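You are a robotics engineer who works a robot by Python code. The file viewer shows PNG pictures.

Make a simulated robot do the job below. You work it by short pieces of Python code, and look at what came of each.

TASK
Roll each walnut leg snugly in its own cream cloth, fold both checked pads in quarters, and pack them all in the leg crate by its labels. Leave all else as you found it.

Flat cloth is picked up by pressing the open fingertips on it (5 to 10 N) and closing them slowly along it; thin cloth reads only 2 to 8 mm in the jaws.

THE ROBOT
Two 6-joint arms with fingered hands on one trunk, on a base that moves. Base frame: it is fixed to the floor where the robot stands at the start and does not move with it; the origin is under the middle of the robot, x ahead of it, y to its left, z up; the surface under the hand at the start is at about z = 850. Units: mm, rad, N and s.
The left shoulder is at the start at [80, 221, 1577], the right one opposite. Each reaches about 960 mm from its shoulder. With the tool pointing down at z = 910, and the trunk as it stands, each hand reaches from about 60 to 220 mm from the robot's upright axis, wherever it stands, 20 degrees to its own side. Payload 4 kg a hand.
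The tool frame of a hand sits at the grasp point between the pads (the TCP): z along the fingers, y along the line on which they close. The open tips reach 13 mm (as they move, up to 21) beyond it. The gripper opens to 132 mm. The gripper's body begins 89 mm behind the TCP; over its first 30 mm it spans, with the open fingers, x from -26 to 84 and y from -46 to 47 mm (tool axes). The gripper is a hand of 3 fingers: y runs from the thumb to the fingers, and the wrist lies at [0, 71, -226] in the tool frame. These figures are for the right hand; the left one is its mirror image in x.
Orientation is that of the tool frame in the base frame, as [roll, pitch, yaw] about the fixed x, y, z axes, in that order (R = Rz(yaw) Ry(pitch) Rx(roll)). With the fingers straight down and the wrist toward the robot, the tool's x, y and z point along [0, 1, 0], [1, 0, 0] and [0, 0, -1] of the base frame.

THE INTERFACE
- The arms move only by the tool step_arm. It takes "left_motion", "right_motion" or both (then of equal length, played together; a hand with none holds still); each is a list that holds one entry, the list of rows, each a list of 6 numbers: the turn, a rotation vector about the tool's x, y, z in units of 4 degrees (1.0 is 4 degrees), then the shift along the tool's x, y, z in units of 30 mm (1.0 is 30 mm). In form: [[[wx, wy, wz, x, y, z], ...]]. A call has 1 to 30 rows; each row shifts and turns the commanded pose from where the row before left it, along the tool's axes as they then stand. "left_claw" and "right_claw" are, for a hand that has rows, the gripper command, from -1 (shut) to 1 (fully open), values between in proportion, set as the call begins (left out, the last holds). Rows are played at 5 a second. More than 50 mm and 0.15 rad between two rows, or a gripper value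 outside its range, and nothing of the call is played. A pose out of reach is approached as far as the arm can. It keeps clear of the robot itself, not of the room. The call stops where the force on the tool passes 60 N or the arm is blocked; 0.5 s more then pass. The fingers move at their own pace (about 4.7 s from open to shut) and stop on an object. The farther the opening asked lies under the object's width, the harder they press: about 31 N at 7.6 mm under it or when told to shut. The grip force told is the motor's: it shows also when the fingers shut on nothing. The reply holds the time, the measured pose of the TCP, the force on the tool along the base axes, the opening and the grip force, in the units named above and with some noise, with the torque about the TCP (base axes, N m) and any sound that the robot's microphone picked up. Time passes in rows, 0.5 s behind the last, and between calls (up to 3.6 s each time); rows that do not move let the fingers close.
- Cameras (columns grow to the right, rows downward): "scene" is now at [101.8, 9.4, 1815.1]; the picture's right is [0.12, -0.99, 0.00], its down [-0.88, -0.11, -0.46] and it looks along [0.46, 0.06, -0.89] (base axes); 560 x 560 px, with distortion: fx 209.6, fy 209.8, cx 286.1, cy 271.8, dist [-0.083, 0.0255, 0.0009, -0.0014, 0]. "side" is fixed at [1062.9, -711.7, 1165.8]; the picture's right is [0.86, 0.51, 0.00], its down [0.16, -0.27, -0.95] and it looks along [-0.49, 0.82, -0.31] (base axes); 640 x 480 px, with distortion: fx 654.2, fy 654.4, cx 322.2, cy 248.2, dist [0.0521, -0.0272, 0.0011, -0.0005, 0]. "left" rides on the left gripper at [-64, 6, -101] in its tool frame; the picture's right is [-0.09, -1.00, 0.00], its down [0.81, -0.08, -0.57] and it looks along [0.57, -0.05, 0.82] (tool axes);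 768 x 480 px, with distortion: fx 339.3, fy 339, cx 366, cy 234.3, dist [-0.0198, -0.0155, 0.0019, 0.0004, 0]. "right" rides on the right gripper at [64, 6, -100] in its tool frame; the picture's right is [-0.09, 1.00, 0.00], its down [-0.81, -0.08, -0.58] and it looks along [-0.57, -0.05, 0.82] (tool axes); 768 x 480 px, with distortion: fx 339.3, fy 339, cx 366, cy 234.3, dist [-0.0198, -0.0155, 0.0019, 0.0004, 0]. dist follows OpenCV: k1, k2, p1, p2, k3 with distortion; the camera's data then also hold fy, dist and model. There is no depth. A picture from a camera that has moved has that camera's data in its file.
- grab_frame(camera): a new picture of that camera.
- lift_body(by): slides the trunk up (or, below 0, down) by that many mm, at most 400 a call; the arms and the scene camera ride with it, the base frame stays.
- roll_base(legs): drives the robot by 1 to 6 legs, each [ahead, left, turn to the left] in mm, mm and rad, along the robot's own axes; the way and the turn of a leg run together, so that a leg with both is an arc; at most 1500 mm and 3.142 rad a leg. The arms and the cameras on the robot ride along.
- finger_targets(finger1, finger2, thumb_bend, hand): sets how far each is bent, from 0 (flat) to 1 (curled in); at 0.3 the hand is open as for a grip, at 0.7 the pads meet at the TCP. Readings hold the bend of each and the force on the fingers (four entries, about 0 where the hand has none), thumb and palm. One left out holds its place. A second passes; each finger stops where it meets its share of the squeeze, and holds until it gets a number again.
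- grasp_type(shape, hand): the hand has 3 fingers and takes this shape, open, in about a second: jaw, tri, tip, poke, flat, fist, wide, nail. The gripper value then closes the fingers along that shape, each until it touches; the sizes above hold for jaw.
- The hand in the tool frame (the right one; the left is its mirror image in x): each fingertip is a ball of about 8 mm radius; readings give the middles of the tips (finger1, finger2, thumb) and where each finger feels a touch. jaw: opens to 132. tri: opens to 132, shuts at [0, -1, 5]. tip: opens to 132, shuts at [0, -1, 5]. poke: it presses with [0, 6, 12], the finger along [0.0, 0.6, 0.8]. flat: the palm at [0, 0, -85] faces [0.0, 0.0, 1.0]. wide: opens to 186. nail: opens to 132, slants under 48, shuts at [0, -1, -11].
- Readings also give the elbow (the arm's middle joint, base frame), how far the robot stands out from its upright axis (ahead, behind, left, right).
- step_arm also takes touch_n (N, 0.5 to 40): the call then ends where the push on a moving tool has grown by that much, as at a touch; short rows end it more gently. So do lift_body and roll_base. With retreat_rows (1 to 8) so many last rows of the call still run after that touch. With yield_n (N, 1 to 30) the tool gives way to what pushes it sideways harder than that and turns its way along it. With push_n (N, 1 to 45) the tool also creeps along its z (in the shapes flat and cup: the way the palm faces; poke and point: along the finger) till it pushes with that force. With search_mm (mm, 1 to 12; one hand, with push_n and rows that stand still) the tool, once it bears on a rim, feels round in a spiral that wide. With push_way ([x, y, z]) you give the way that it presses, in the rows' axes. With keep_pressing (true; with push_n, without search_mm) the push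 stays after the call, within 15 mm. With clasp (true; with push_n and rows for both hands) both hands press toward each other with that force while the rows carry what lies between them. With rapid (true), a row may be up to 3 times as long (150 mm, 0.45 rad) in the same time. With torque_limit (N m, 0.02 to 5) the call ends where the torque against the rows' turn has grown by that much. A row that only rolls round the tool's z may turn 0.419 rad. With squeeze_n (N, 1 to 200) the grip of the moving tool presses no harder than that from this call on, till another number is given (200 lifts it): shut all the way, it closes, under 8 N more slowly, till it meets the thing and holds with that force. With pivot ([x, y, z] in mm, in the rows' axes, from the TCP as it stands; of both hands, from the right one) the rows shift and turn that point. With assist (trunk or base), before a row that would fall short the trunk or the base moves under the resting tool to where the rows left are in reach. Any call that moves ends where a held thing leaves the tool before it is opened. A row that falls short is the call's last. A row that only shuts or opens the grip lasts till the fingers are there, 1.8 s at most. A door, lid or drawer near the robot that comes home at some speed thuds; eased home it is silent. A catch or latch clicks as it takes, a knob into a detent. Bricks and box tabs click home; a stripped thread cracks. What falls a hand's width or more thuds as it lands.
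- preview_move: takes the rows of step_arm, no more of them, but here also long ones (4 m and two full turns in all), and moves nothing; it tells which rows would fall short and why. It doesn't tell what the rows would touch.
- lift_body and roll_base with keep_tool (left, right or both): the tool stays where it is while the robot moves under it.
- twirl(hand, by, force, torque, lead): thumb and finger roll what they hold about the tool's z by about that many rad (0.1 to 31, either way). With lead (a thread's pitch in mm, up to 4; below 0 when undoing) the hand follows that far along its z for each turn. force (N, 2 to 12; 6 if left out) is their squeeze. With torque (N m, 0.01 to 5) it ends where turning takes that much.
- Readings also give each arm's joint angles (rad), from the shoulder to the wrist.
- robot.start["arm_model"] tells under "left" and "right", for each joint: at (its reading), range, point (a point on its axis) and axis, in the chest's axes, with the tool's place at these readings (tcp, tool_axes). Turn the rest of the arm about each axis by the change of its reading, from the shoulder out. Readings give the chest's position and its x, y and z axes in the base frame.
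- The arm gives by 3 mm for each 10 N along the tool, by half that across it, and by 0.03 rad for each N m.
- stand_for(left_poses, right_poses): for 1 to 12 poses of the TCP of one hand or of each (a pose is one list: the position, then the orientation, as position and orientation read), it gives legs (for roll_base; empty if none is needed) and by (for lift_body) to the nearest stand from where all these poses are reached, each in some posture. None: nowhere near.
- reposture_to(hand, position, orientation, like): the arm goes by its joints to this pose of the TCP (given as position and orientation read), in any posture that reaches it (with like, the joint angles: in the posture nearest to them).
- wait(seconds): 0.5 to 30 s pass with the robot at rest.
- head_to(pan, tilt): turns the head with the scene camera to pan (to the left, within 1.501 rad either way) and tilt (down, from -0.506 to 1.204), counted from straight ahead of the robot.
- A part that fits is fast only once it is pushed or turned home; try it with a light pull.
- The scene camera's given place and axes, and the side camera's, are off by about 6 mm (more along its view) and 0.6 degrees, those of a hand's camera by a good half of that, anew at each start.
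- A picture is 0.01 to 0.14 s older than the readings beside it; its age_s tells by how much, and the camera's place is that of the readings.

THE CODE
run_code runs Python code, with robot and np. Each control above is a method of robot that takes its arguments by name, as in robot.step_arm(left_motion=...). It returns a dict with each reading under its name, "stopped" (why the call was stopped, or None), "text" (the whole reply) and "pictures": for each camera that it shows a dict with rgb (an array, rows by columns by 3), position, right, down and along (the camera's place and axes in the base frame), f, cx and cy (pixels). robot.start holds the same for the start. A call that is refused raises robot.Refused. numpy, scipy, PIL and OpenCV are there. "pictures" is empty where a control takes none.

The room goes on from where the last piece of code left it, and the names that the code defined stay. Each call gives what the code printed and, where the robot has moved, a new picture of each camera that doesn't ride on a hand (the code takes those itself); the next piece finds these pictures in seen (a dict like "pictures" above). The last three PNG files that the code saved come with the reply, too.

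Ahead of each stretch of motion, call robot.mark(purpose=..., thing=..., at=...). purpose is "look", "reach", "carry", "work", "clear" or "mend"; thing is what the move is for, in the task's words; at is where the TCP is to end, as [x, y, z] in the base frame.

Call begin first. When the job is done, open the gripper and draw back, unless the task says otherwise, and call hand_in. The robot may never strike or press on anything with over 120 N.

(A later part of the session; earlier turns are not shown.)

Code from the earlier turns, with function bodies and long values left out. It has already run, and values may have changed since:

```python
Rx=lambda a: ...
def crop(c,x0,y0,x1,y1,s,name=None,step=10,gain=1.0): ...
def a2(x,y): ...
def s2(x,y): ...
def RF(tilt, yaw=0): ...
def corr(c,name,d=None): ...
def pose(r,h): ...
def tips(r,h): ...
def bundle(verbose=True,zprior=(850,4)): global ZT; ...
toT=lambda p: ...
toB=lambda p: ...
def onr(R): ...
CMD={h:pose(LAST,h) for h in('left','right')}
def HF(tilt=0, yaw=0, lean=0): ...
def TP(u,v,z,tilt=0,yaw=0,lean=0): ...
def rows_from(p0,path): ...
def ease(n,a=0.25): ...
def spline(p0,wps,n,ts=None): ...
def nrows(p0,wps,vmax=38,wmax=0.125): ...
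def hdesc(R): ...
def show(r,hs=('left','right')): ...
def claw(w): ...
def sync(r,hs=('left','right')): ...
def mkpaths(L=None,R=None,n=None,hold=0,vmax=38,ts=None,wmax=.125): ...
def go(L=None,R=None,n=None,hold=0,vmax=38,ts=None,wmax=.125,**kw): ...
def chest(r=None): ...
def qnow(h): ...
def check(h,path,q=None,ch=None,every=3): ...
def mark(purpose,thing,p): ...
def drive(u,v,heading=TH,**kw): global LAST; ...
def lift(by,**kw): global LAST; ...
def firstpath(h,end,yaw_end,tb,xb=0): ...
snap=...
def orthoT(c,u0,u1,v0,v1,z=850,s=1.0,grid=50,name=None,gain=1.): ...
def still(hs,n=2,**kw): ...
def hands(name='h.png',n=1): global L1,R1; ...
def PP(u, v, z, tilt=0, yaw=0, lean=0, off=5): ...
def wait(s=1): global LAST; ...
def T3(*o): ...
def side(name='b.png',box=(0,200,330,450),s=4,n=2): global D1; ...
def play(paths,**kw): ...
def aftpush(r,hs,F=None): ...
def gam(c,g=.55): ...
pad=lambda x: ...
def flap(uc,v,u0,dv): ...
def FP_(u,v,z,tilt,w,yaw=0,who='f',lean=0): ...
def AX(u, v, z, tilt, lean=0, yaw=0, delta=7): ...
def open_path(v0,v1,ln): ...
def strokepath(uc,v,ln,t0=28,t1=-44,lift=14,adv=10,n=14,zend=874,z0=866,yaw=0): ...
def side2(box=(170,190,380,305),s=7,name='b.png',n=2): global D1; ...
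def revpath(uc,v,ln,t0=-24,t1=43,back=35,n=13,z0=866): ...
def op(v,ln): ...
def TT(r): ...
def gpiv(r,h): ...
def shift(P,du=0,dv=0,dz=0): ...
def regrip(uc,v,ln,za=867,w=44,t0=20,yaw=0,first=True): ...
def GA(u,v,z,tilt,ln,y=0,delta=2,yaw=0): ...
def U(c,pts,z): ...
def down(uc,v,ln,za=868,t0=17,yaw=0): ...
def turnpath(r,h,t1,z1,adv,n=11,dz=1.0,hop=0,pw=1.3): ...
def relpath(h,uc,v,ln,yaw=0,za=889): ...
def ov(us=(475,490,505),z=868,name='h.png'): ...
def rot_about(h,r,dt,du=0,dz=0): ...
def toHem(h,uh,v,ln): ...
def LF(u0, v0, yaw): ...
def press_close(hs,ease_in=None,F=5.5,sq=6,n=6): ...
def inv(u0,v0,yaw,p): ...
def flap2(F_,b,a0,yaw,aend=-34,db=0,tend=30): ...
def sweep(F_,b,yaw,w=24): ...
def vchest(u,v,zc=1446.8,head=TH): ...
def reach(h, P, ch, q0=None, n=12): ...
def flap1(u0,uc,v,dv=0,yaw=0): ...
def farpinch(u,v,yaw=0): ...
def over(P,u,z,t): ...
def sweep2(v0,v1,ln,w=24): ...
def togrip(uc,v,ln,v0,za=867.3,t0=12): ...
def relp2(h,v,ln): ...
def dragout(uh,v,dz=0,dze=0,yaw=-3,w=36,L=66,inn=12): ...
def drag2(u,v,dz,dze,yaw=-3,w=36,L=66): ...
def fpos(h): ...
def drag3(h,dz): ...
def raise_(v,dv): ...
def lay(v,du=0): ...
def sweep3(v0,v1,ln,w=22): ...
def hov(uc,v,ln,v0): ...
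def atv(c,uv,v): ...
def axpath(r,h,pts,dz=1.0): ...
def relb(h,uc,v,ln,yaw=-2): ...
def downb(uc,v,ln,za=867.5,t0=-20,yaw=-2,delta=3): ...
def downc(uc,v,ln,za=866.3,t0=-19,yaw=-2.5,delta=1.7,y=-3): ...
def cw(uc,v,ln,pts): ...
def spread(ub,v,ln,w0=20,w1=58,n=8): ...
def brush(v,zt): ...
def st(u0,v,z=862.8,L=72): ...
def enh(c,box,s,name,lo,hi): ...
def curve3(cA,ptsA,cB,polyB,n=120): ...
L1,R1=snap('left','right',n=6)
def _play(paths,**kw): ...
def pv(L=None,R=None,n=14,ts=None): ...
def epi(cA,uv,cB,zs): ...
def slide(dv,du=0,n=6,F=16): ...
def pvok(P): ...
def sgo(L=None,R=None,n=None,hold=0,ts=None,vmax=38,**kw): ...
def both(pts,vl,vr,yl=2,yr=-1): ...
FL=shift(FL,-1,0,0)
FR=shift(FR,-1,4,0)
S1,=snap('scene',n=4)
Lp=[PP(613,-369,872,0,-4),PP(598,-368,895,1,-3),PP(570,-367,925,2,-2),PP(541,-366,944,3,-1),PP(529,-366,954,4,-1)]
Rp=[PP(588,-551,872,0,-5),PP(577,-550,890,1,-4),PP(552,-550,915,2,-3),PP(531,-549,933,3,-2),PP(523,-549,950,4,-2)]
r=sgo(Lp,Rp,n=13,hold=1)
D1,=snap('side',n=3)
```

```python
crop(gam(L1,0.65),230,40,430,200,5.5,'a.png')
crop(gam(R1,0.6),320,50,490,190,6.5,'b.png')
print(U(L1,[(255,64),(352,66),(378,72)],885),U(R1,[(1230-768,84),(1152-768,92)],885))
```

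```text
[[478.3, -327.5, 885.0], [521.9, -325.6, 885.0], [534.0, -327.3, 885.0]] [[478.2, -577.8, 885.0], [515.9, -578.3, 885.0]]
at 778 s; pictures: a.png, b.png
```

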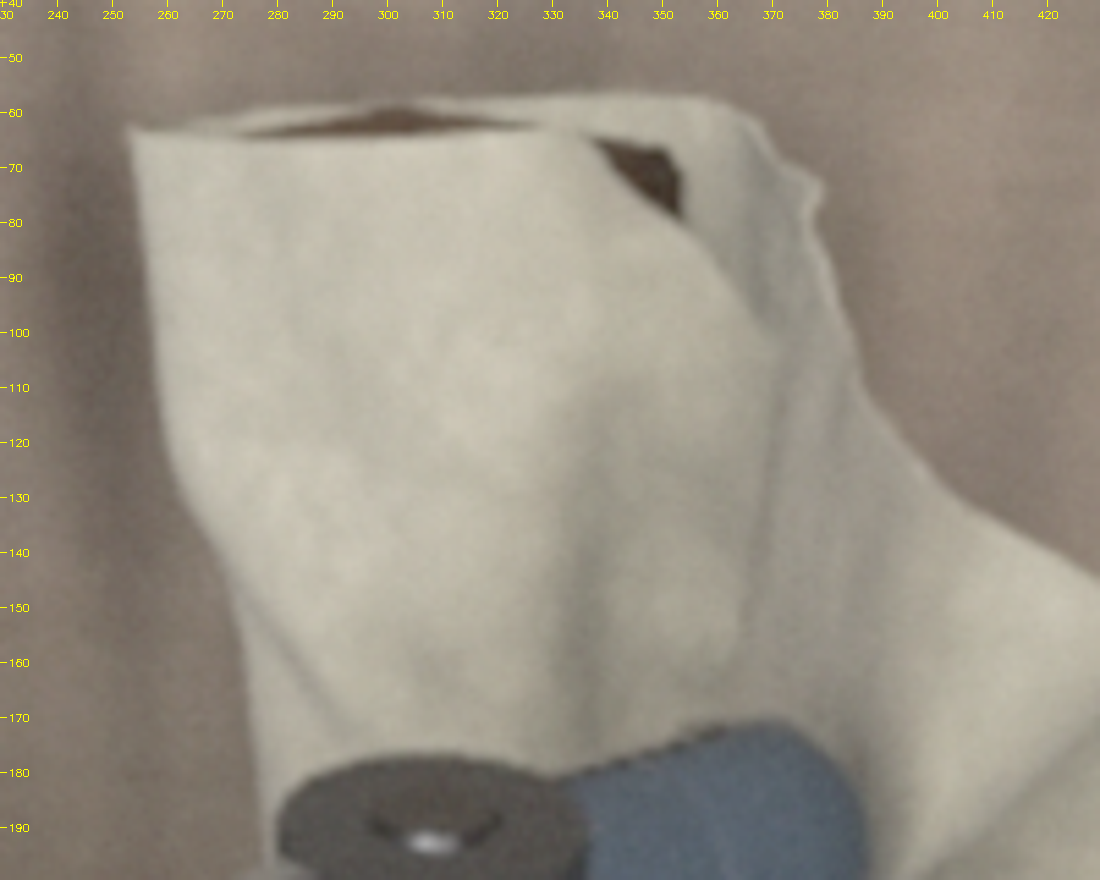

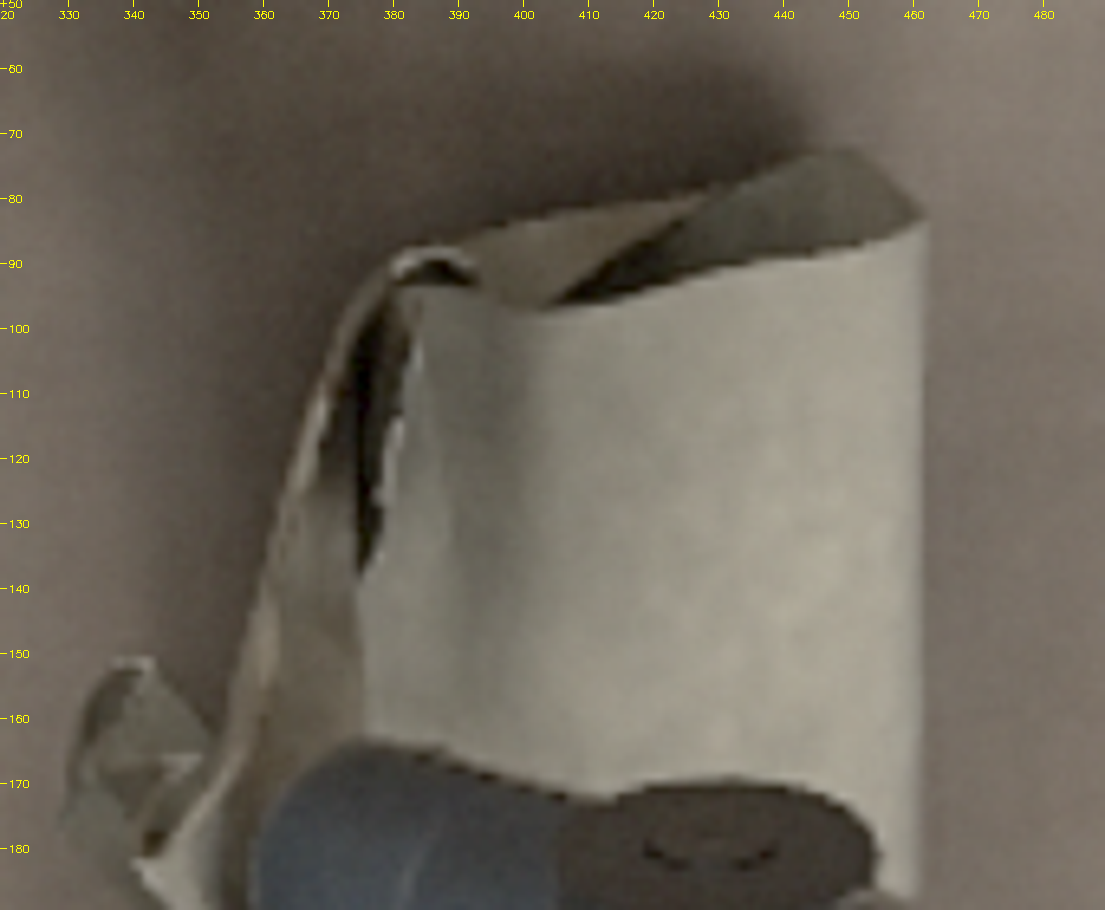

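```python
Lp=[PP(501,-366,946,14,-1),PP(477,-366,923,25,0),PP(462,-366,894,35,0)]
Rp=[PP(495,-549,942,14,-2),PP(472,-549,919,25,-2),PP(458,-549,892,35,-2)]
mark('work','third cream cloth',Lp[-1])
r=sgo(Lp,Rp,n=11,hold=1)
TT(r)
hands('h.png',2)
D1,=snap('side',n=3)
crop(gam(D1,0.7),0,240,240,450,4.5,'b.png')
```

```text
t 781.4 stopped None
  left [ 458.8 -365.9  899.1] tilt,yaw,lean [34.5 -0.4  0.5] err [-0.3  0.1  1. ] F [ 0.1  0.7 -1.4] w 0.0 g 5.8 ff [0.1, 0.1, 0.0, 0.0, 0.1, 0.1]
  right [ 454.6 -547.9  894.5] tilt,yaw,lean [35.5 -1.9 -0.5] err [-0.5  1.  -1.6] F [ 0.8 -1.5  2. ] w 0.0 g 5.6 ff [0.0, 0.0, 0.0, 0.1, 0.0, 0.0]
   ["left joints allow a turn about the tool's z of: [0.524, -1.92]", "right joints allow a turn about the tool's z of: [5.236, -0.524]"]
   tips left [[458.5, -354.4, 891.9], [458.4, -377.7, 891.6], [467.5, -366.3, 899.2]] gap 11.7
   tips right [[454.0, -560.3, 887.3], [453.6, -535.8, 886.2], [463.0, -548.2, 895.4]] gap 12.6
at 781 s; pictures: scene, side, h.png, b.png
```

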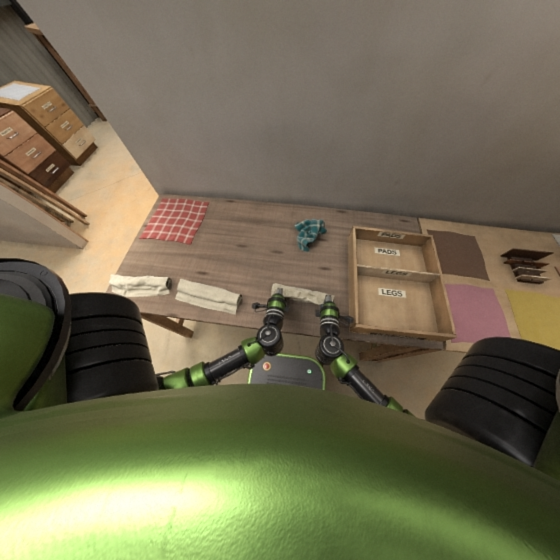

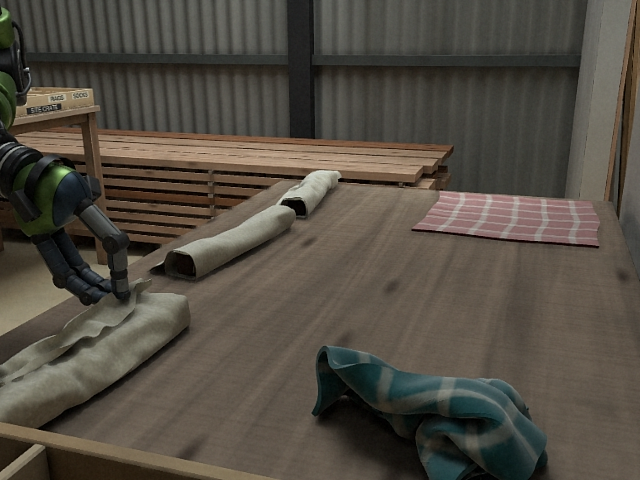

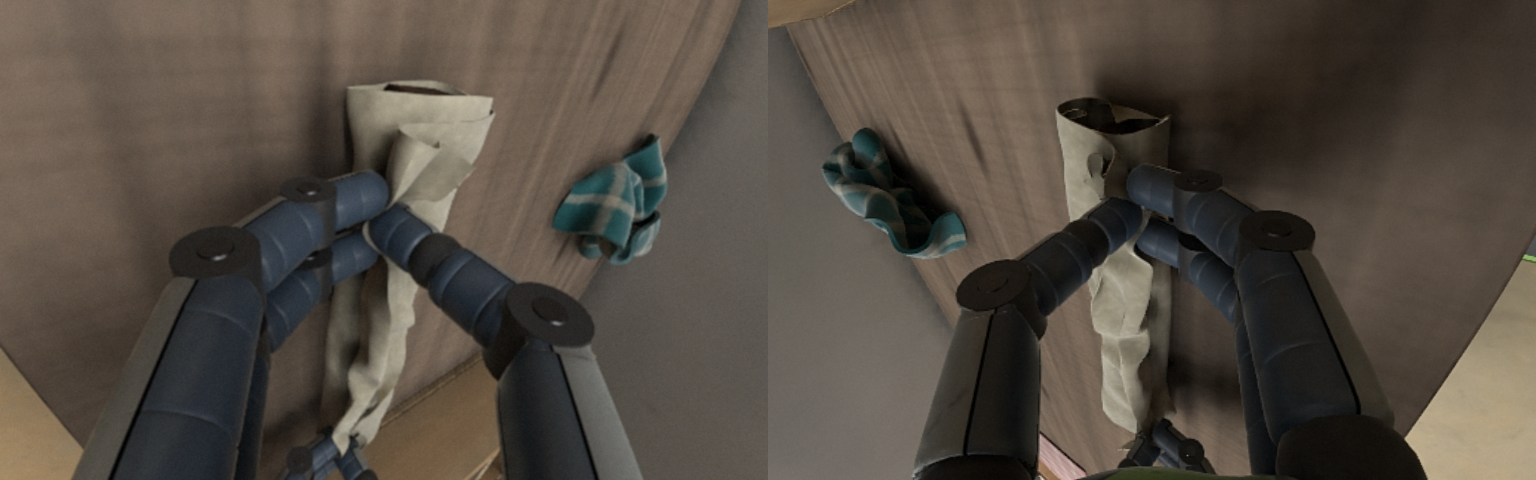

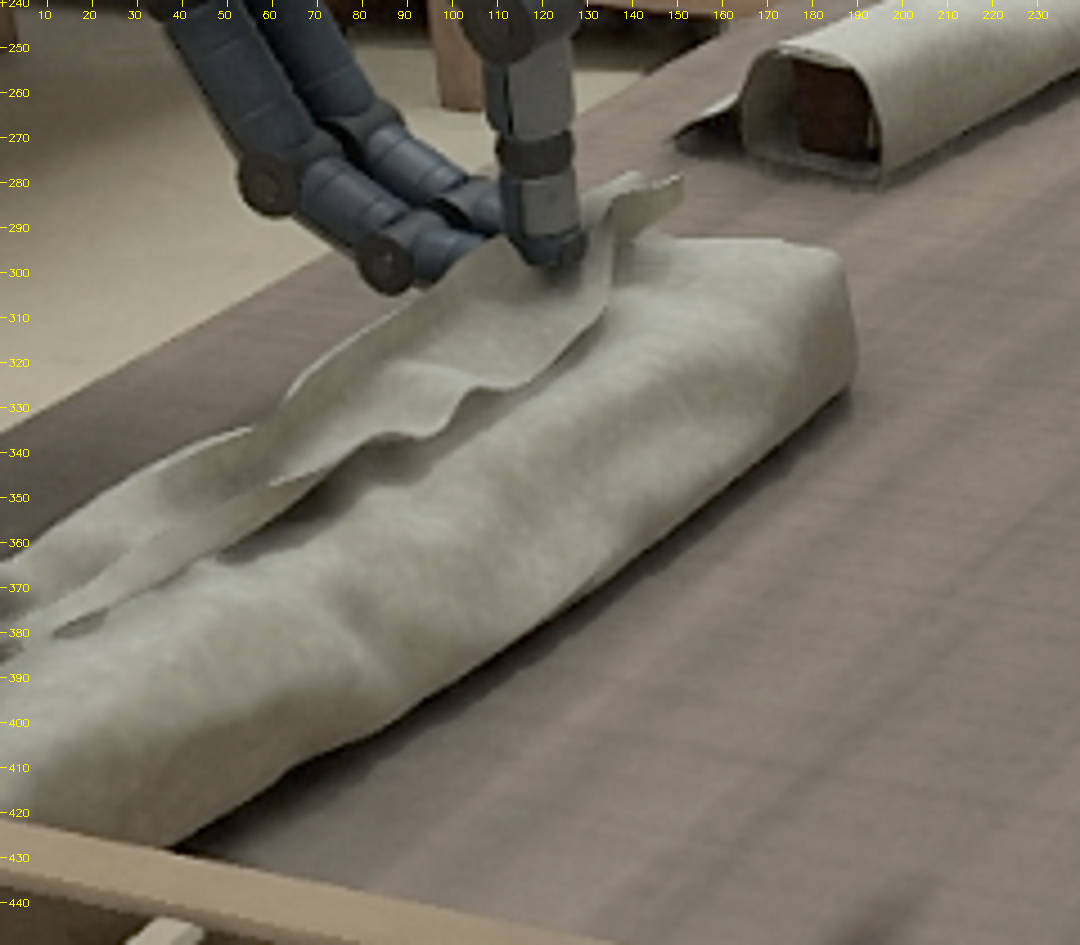

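```python
crop(gam(L1,0.65),320,60,520,240,5,'a.png')
crop(gam(R1,0.6),270,80,430,240,6,'b.png')
print(atv(L1,(347,88),-326),atv(L1,(385,85),-326),atv(L1,(436,81),-326),atv(L1,(493,98),-326),atv(L1,(493,112),-330))
print(atv(R1,(1057-768,110),-578),atv(R1,(1085-768,98),-578),atv(R1,(1170-768,116),-578),atv(R1,(1122-768,136),-578))
```

```text
[ 464.8 -326.   869.2] [ 482.7 -326.   867.5] [ 512.8 -326.   864.3] [ 513.5 -326.   893.8] [ 510.8 -330.   897.4]
[ 519.5 -578.   866.3] [ 522.4 -578.   842.9] [ 456.5 -578.   864.6] [ 460.6 -578.   890.3]
at 781 s; pictures: a.png, b.png
```

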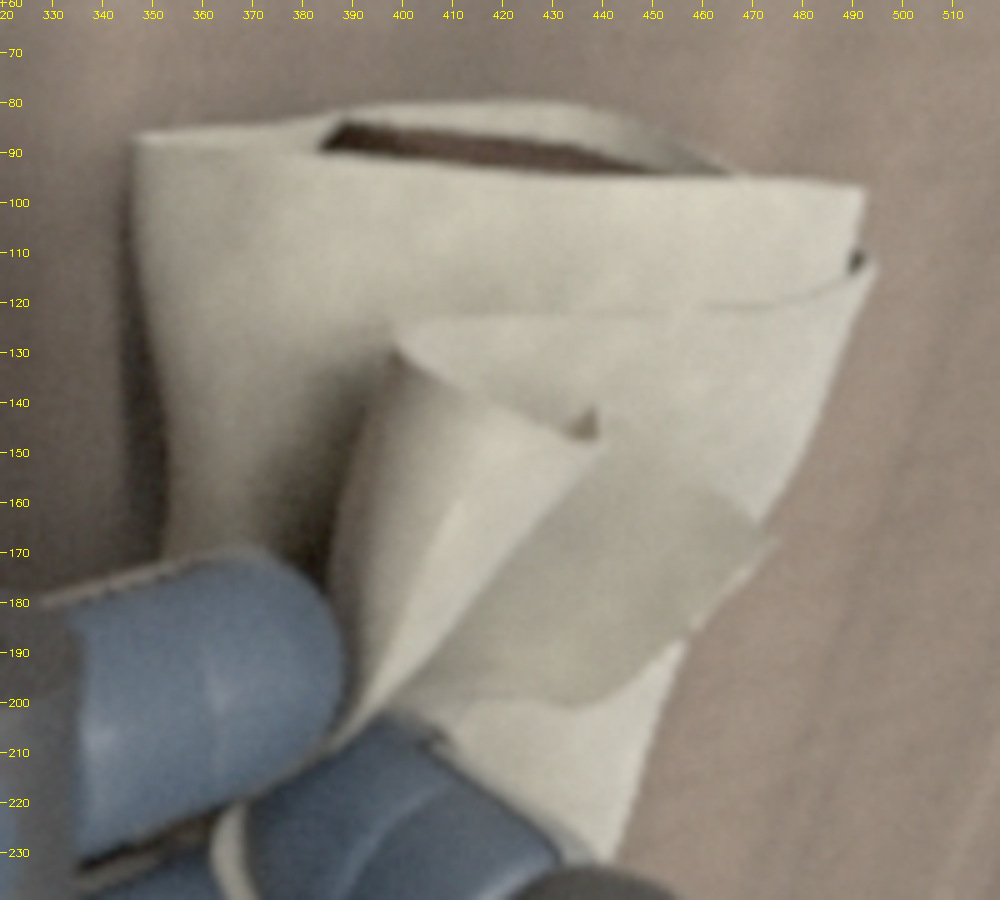

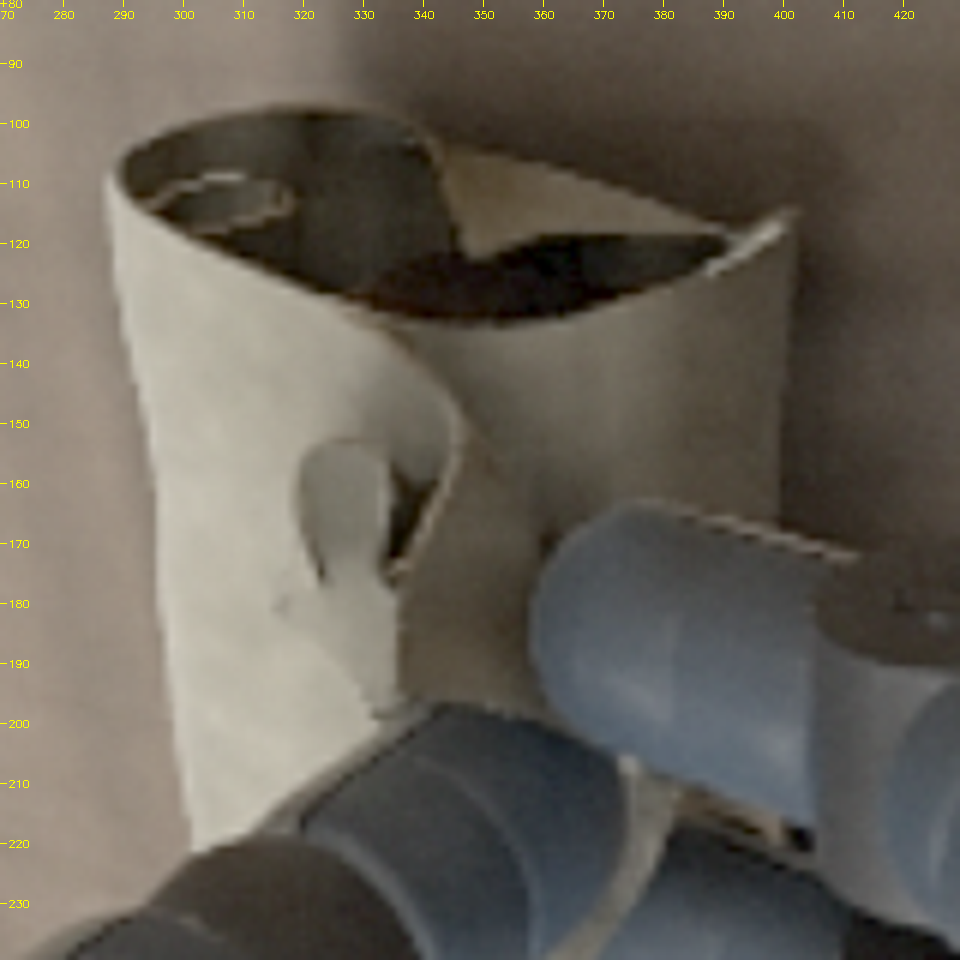

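```python
S1,=snap('scene',n=4)
orthoT(S1,400,600,-640,-300,875,3.4,20,'c.png')
print('far bottom',U(D1,[(188,327),(130,370),(85,402),(38,427)],852))
print('far top left',T3((D1,(186,297)),(L1,(493,98))))
print('near bulge L',U(L1,[(347,88),(352,160),(330,340),(325,420)],856),U(L1,[(347,88),(352,160),(330,340),(325,420)],868))
print('near bulge R',U(R1,[(402,116),(399,165),(402,300),(400,400)],856),U(R1,[(402,116),(399,165),(402,300),(400,400)],868))
```

```text
far bottom [[528.5, -336.9, 852.0], [522.9, -440.0, 852.0], [518.0, -501.4, 852.0], [505.4, -545.0, 852.0]]
far top left (array([ 525. , -329.1,  885.1]), array([0.8, 0.8]))
near bulge L [[473.3, -329.1, 856.0], [478.0, -359.7, 856.0], [470.7, -479.3, 856.0], [469.2, -578.1, 856.0]] [[465.6, -326.3, 868.0], [469.9, -353.7, 868.0], [463.3, -461.2, 868.0], [461.9, -550.0, 868.0]]
near bulge R [[461.8, -575.3, 856.0], [465.0, -552.9, 856.0], [469.4, -464.5, 856.0], [479.3, -345.5, 856.0]] [[454.4, -579.1, 868.0], [457.3, -558.8, 868.0], [461.3, -479.0, 868.0], [470.2, -371.5, 868.0]]
at 781 s; pictures: c.png
```

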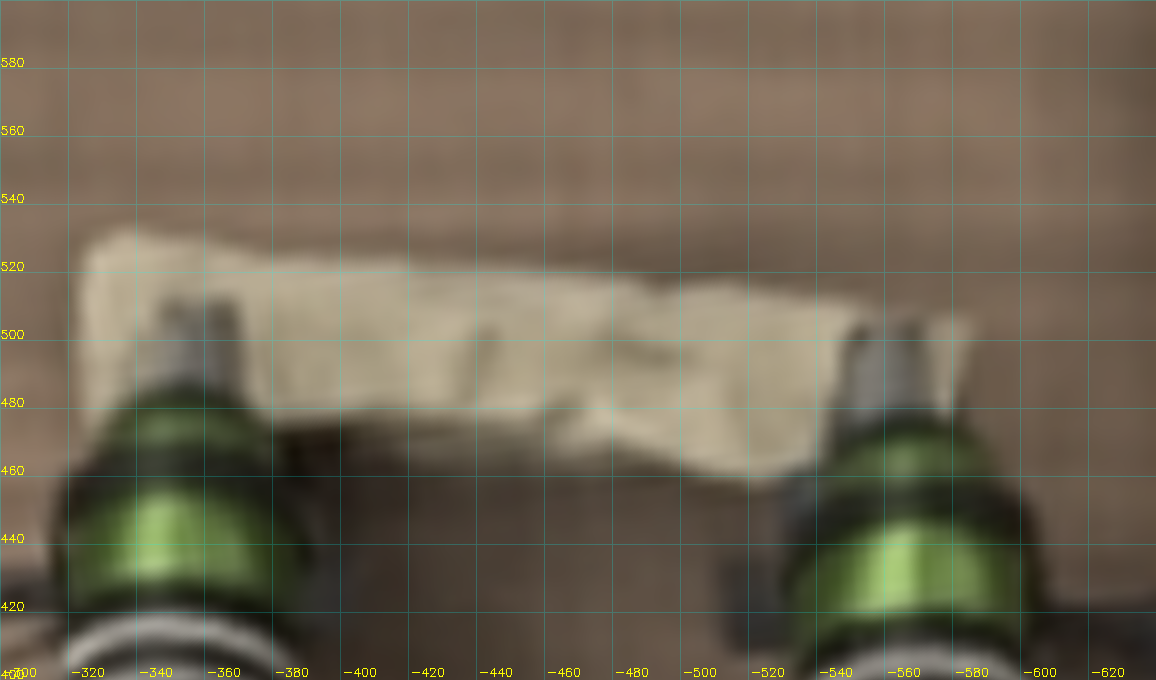

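```python
Lp=[PP(479,-365,926,24,0),PP(508,-364,949,12,-1),PP(535,-363,958,3,-1),PP(541,-363,977,2,-1)]
Rp=[PP(471,-548,921,24,-2),PP(496,-547,944,12,-2),PP(519,-546,951,3,-2),PP(525,-546,963,2,-2)]
mark('mend','third cream cloth',Lp[-1])
r=sgo(Lp,Rp,n=13,hold=2)
TT(r)
hands('h.png',2)
D1,=snap('side',n=3)
crop(gam(L1,0.65),230,20,430,200,5,'a.png')
crop(gam(R1,0.6),320,40,500,190,6,'b.png')
```

```text
t 784.9 stopped None
  left [ 541.7 -363.6  981.4] tilt,yaw,lean [ 1.5 -1.   0.4] err [ 0.9 -0.6 -0.6] F [ 0.5 -0.1 -0.3] w 0.0 g 6.2 ff [0.0, 0.0, 0.0, 0.0, 0.0, 0.0]
  right [ 524.1 -544.7  966.7] tilt,yaw,lean [ 2.3 -2.2 -0.6] err [-0.7  1.3 -1.3] F [ 0.3 -0.8  0.3] w 0.0 g 5.4 ff [0.0, 0.1, 0.1, 0.0, 0.0, 0.1]
   ['left_mean force: [0.46, -0.21, -0.32]', 'right_mean force: [0.31, -0.68, 0.07]', "left joints allow a turn about the tool's z of: [0.175, -1.047]", "right joints allow a turn about the tool's z of: [1.222, -0.175]"]
   tips left [[537.6, -352.0, 975.6], [537.1, -375.3, 975.3], [549.0, -364.0, 976.8]] gap 11.7
   tips right [[519.5, -556.9, 960.7], [518.9, -532.5, 960.4], [531.7, -545.0, 962.8]] gap 12.6
at 785 s; pictures: scene, side, h.png, a.png, b.png
```

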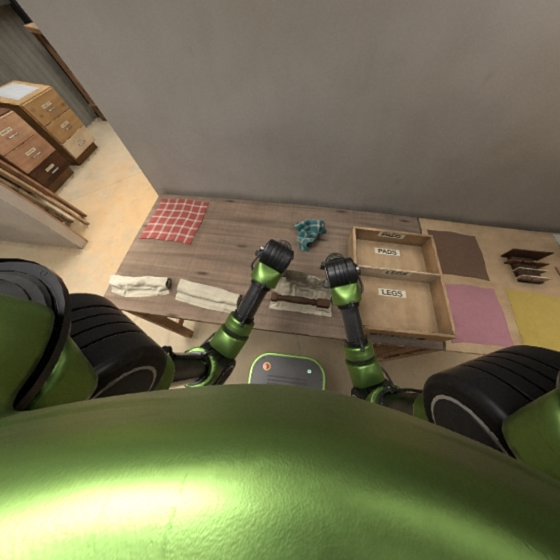

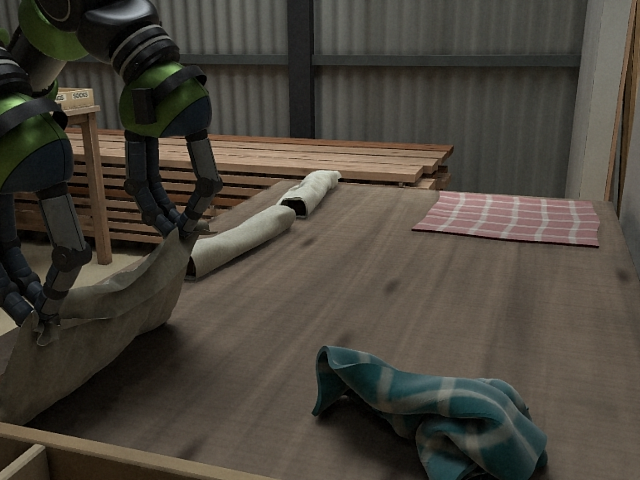

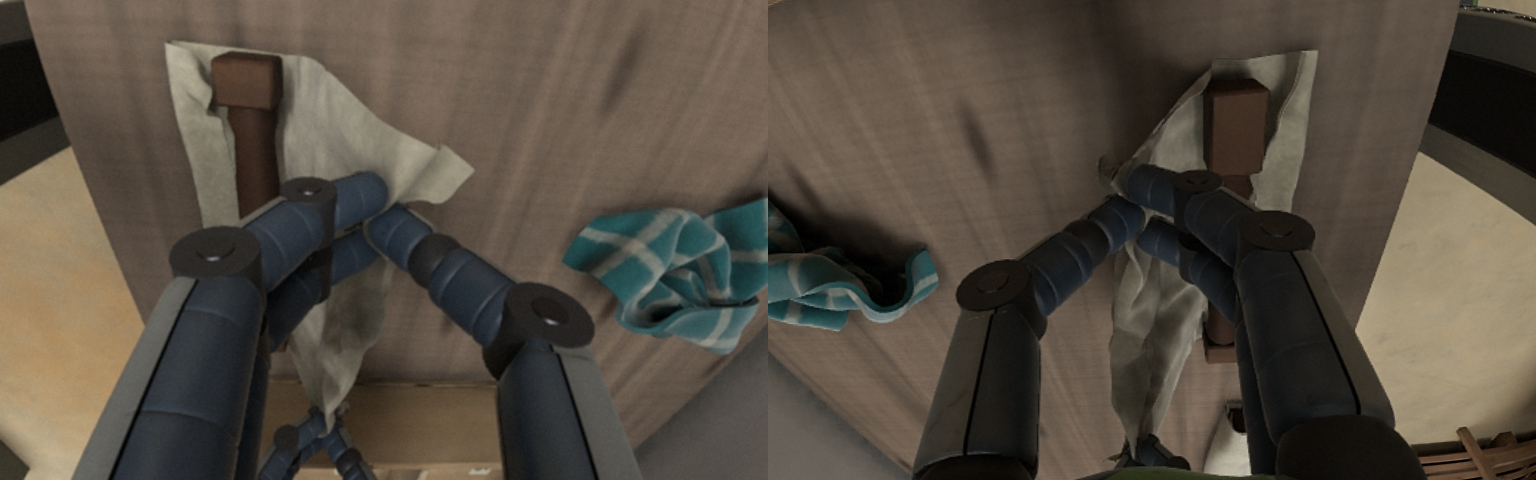

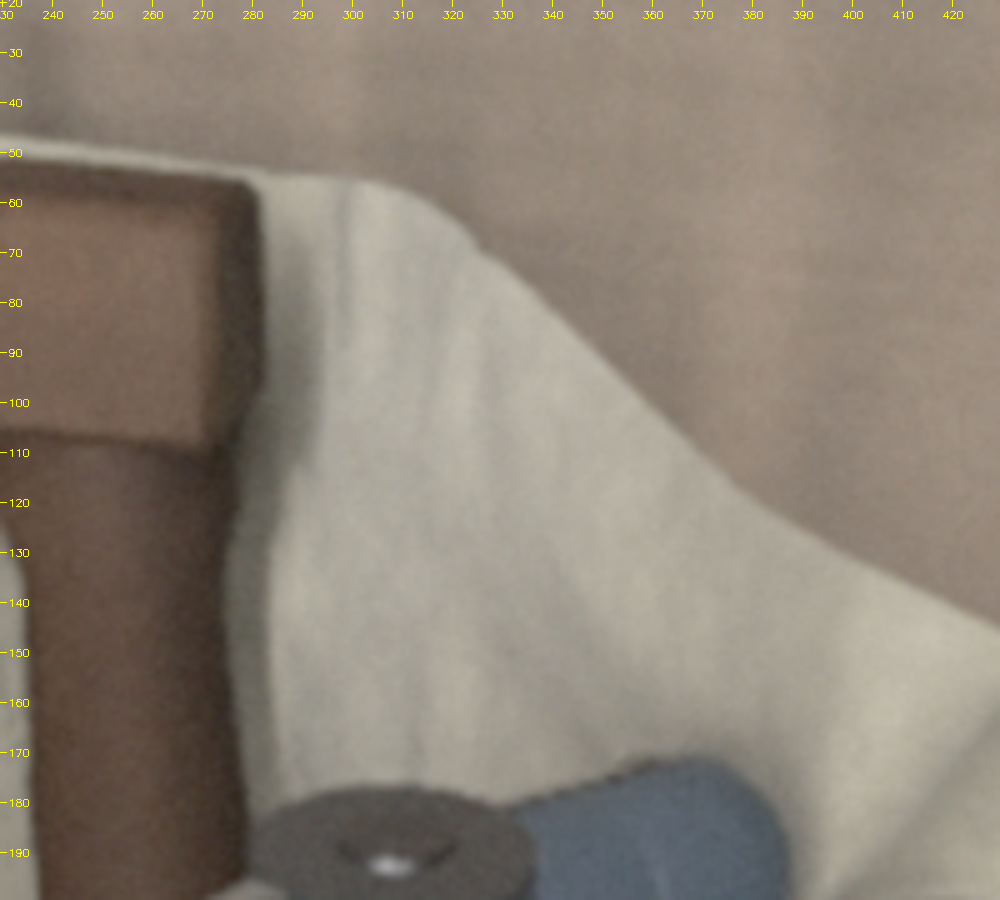

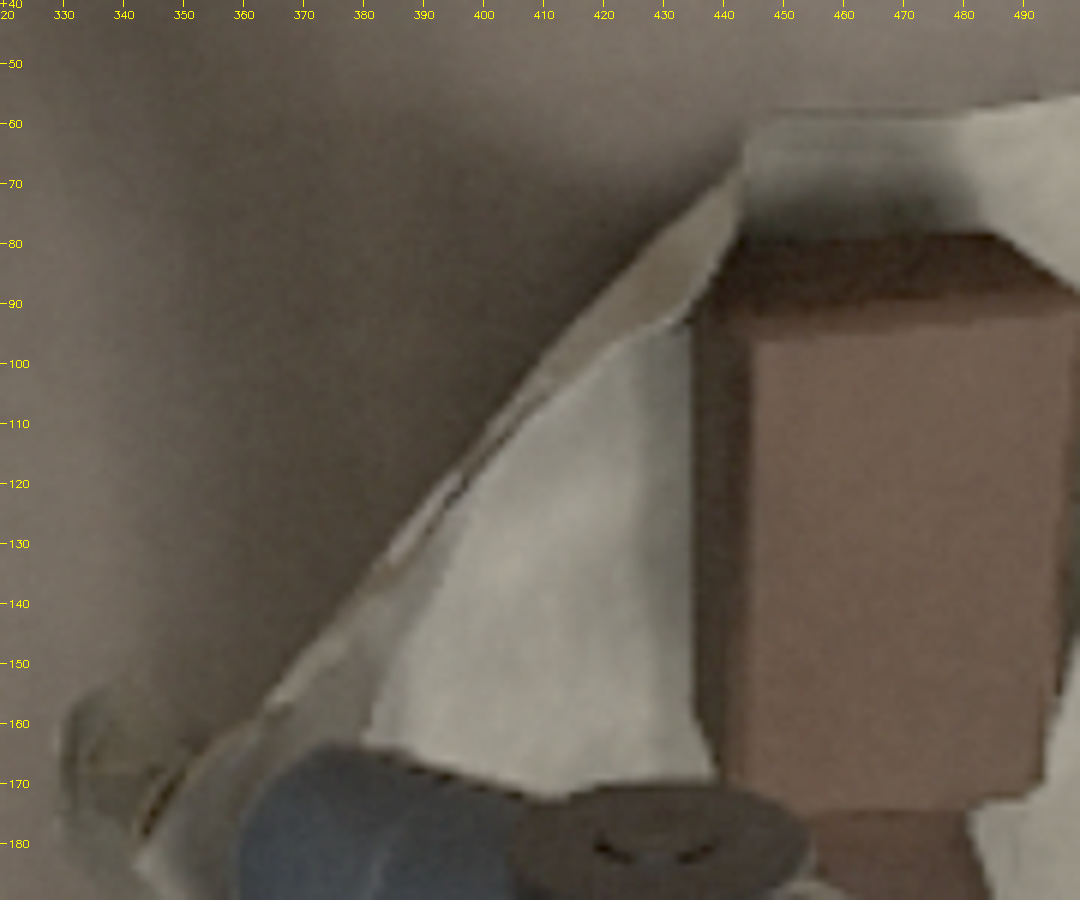

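```python
S1,=snap('scene',n=4)
orthoT(S1,370,600,-640,-300,856,3.4,20,'c.png')
crop(gam(L1,0.65),150,30,330,240,5,'a.png')
crop(gam(R1,0.6),420,35,570,230,5.5,'b.png')
print('leg L top',U(L1,[(213,60),(274,61),(212,103),(271,108)],883)); print('leg R top',U(R1,[(445,95),(501,91),(444,174),(494,171)],883))
print('near edge L',U(L1,[(166,43),(172,110),(190,180),(203,225)],853)); print('near edge R',U(R1,[(548,51),(541,120),(530,210)],853))
```

```text
leg L top [[461.2, -328.0, 883.0], [492.5, -326.5, 883.0], [457.3, -349.8, 883.0], [489.3, -350.5, 883.0]]
leg R top [[483.9, -566.6, 883.0], [454.5, -565.3, 883.0], [484.7, -520.3, 883.0], [454.9, -519.1, 883.0]]
near edge L [[424.3, -324.7, 853.0], [419.5, -363.5, 853.0], [421.0, -412.8, 853.0], [423.2, -451.3, 853.0]]
near edge R [[420.5, -577.5, 853.0], [419.0, -537.2, 853.0], [417.2, -469.8, 853.0]]
at 785 s; pictures: c.png, a.png, b.png
```

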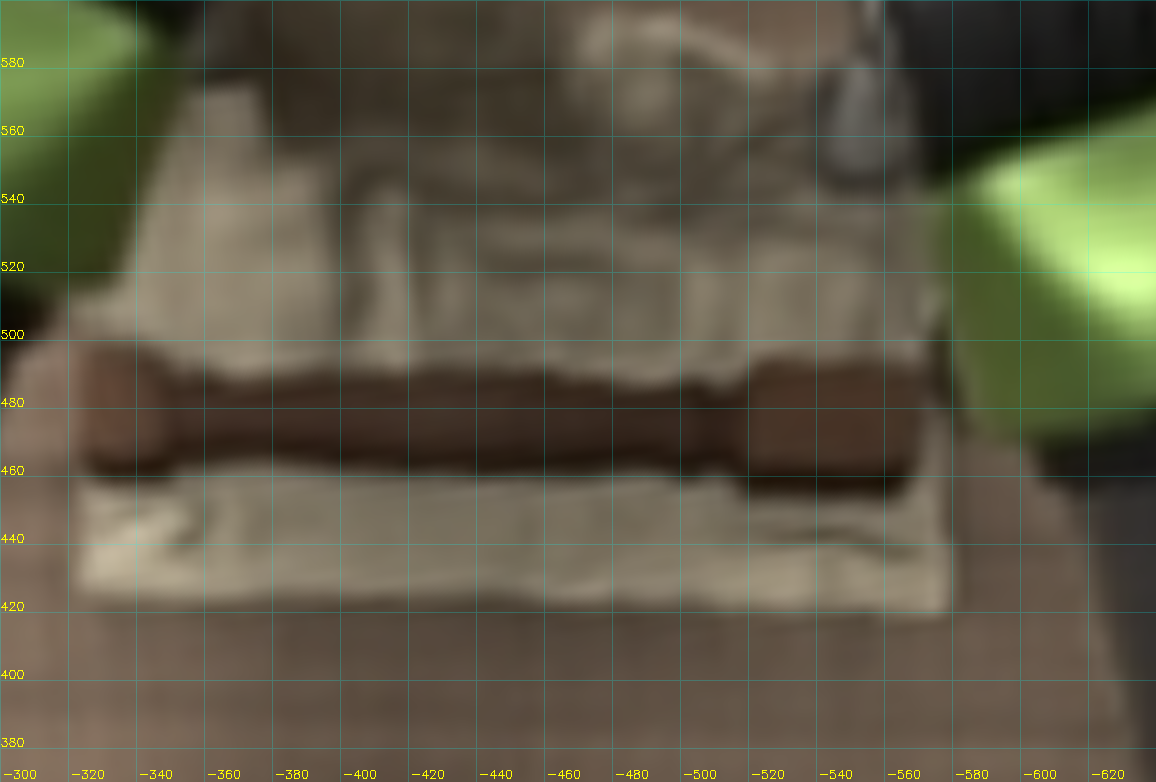

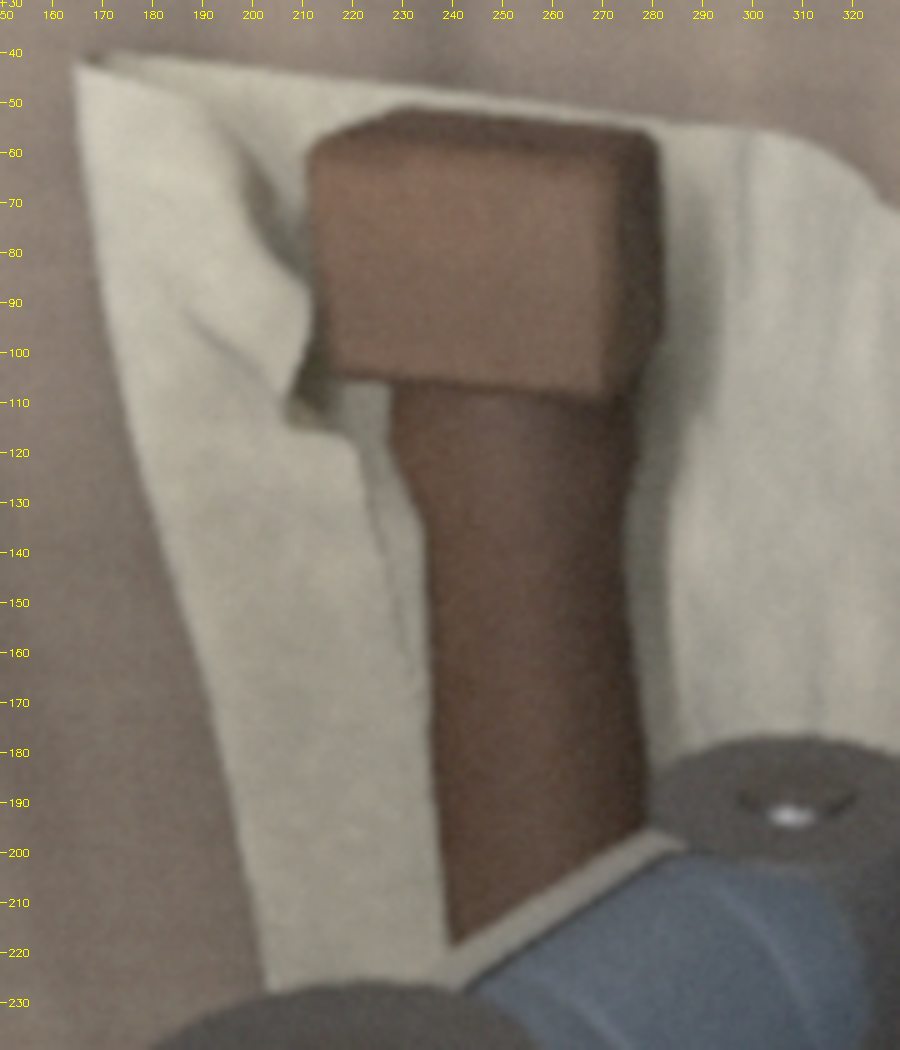

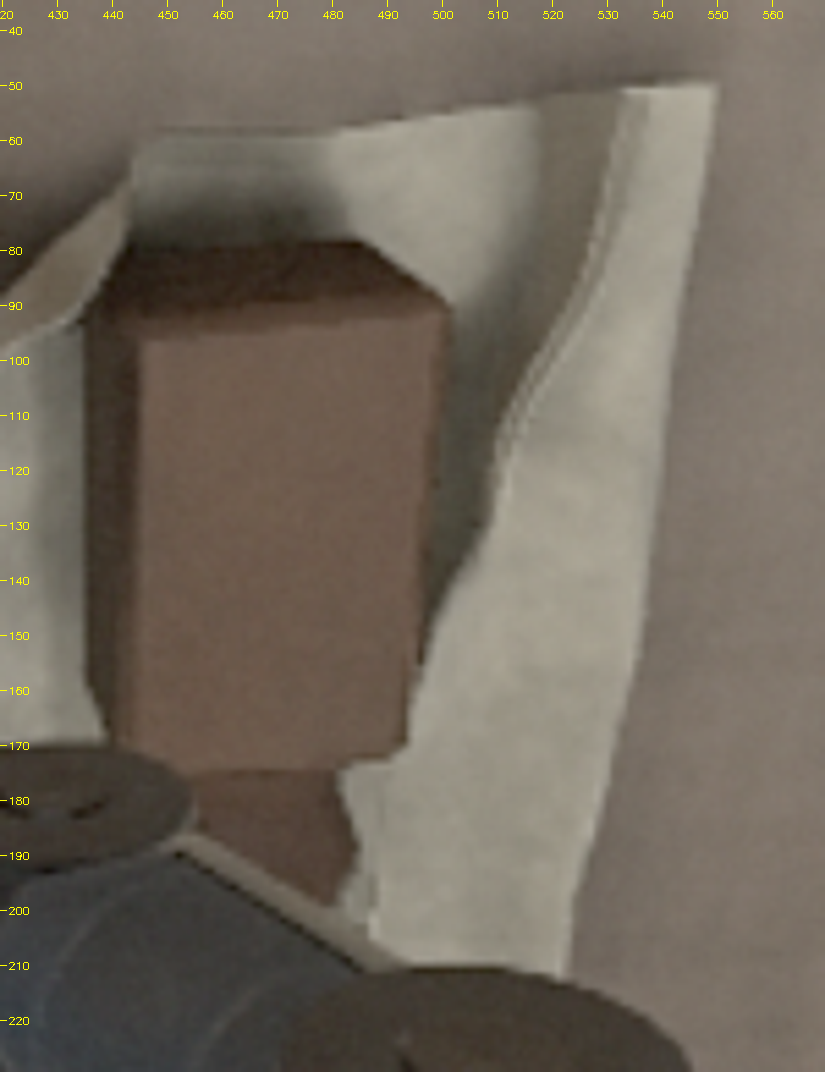

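```python
Lp=[PP(577,-365,945,1,-2),PP(605,-366,902,0,-3),PP(612,-367,864,0,-4)]
Rp=[PP(555,-547,935,1,-3),PP(580,-548,899,0,-4),PP(586,-550,864,0,-5)]
mark('mend','third cream cloth',Lp[-1])
r=sgo(Lp,Rp,n=11)
r=go(shift(CMD['left'],11,0,0),shift(CMD['right'],11,0,0),n=5,lw=30,rw=30)
TT(r)
hands('h.png',2)
```

```text
t 787.8 stopped None
  left [ 612.1 -367.2  867.9] tilt,yaw,lean [-0.4 -4.   0.5] err [ 0.1 -0.2 -1.1] F [ 0.4 -0.8  0. ] w 0.0 g 6.1 ff [0.0, 0.0, 0.0, 0.0, 0.1, 0.1]
  right [ 586.7 -549.6  868.5] tilt,yaw,lean [ 0.4 -4.8 -0.5] err [ 0.7  0.4 -0.5] F [ 0.  -1.3  1.8] w 0.0 g 5.9 ff [0.1, 0.0, 0.0, 0.0, 0.0, 0.1]
   ["left joints allow a turn about the tool's z of: [0.175, -1.745]", "right joints allow a turn about the tool's z of: [1.571, -0.175]"]
t 789.7 stopped None
  left [ 623.1 -366.9  867.8] tilt,yaw,lean [-0.3 -4.   0.5] err [ 0.1  0.1 -1.2] F [-0.3 -0.5 -0.2] w 29.4 g 0.1 ff [0.0, 0.0, 0.0, 0.0, 0.1, 0.0]
  right [ 597.6 -550.2  867.6] tilt,yaw,lean [ 0.4 -4.8 -0.5] err [ 0.6 -0.2 -1.4] F [-0.3 -0.1  0.7] w 29.6 g 0.0 ff [0.0, 0.0, 0.1, 0.0, 0.0, 0.0]
   ["left joints allow a turn about the tool's z of: [0.0, -1.745]", "right joints allow a turn about the tool's z of: [1.571, -0.175]"]
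   tips left [[600.7, -352.6, 862.8], [599.5, -376.7, 863.0], [647.1, -368.7, 863.8]] gap 47.2
   tips right [[573.6, -560.8, 862.3], [576.0, -535.7, 862.5], [621.8, -552.7, 863.9]] gap 47.2
at 790 s; pictures: scene, side, h.png
```

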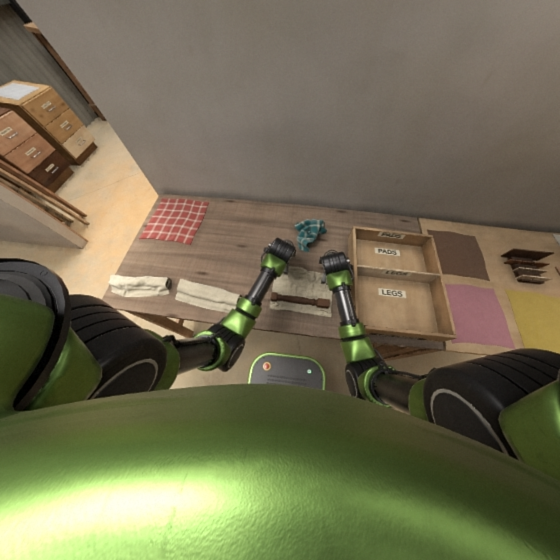

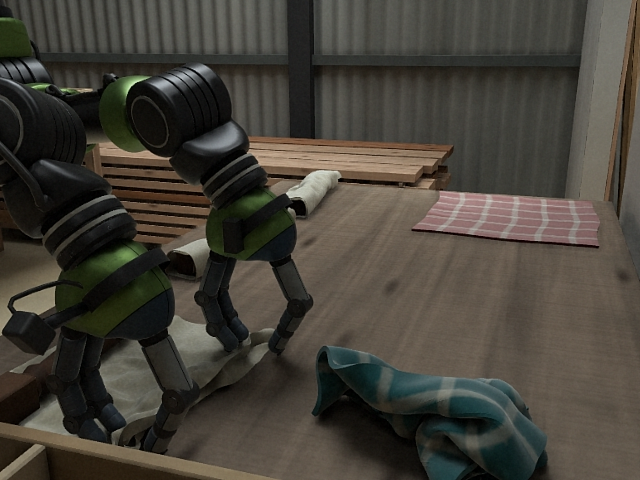

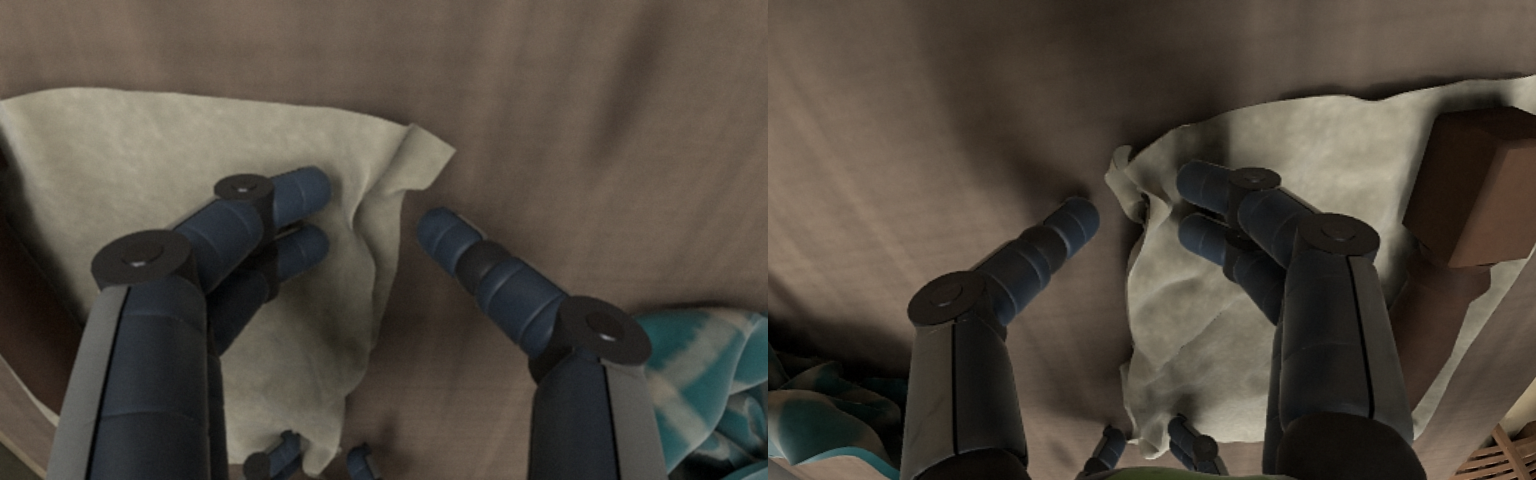

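```python
Lp=[TP(620,-368,890,0,-3),TP(560,-405,925,0,-2),TP(480,-444,922,0,-2),TP(473,-447,908,0,-2)]
Rp=[TP(596,-552,892,0,-4),TP(545,-568,932,0,-3),TP(460,-580,938,0,-2,2),TP(440,-580,925,0,-2,3)]
mark('mend','third walnut leg',Lp[-1])
r=sgo(Lp,Rp,n=12,hold=1,lw=42,rw=26)
TT(r)
hands('h.png',2)
S1,D1=snap('scene','side',n=4)
orthoT(S1,370,670,-640,-300,856,3.2,20,'c.png')
```

```text
t 792.6 stopped None
  left [ 472.4 -447.3  908.3] tilt,yaw,lean [-0.6 -2.1  0.4] err [-0.6 -0.3  0.3] F [ 0.3 -0.4  0.1] w 41.1 g 0.1 ff [0.0, 0.1, 0.0, 0.0, 0.0, 0.0]
  right [ 440.  -579.9  923. ] tilt,yaw,lean [ 0.5 -2.1  2.6] err [-0.   0.1 -2. ] F [ 0.3 -1.   1.4] w 26.5 g 0.0 ff [0.0, 0.0, 0.0, 0.1, 0.0, 0.0]
   ["left joints allow a turn about the tool's z of: [0.349, -1.047]", "right joints allow a turn about the tool's z of: [1.047, -0.175]"]
   tips left [[444.8, -434.7, 903.7], [443.1, -458.0, 902.7], [502.6, -448.5, 903.9]] gap 58.7
   tips right [[418.9, -591.1, 917.9], [419.1, -566.3, 918.7], [462.1, -580.8, 918.8]] gap 43.1
at 793 s; pictures: scene, side, h.png, c.png
```

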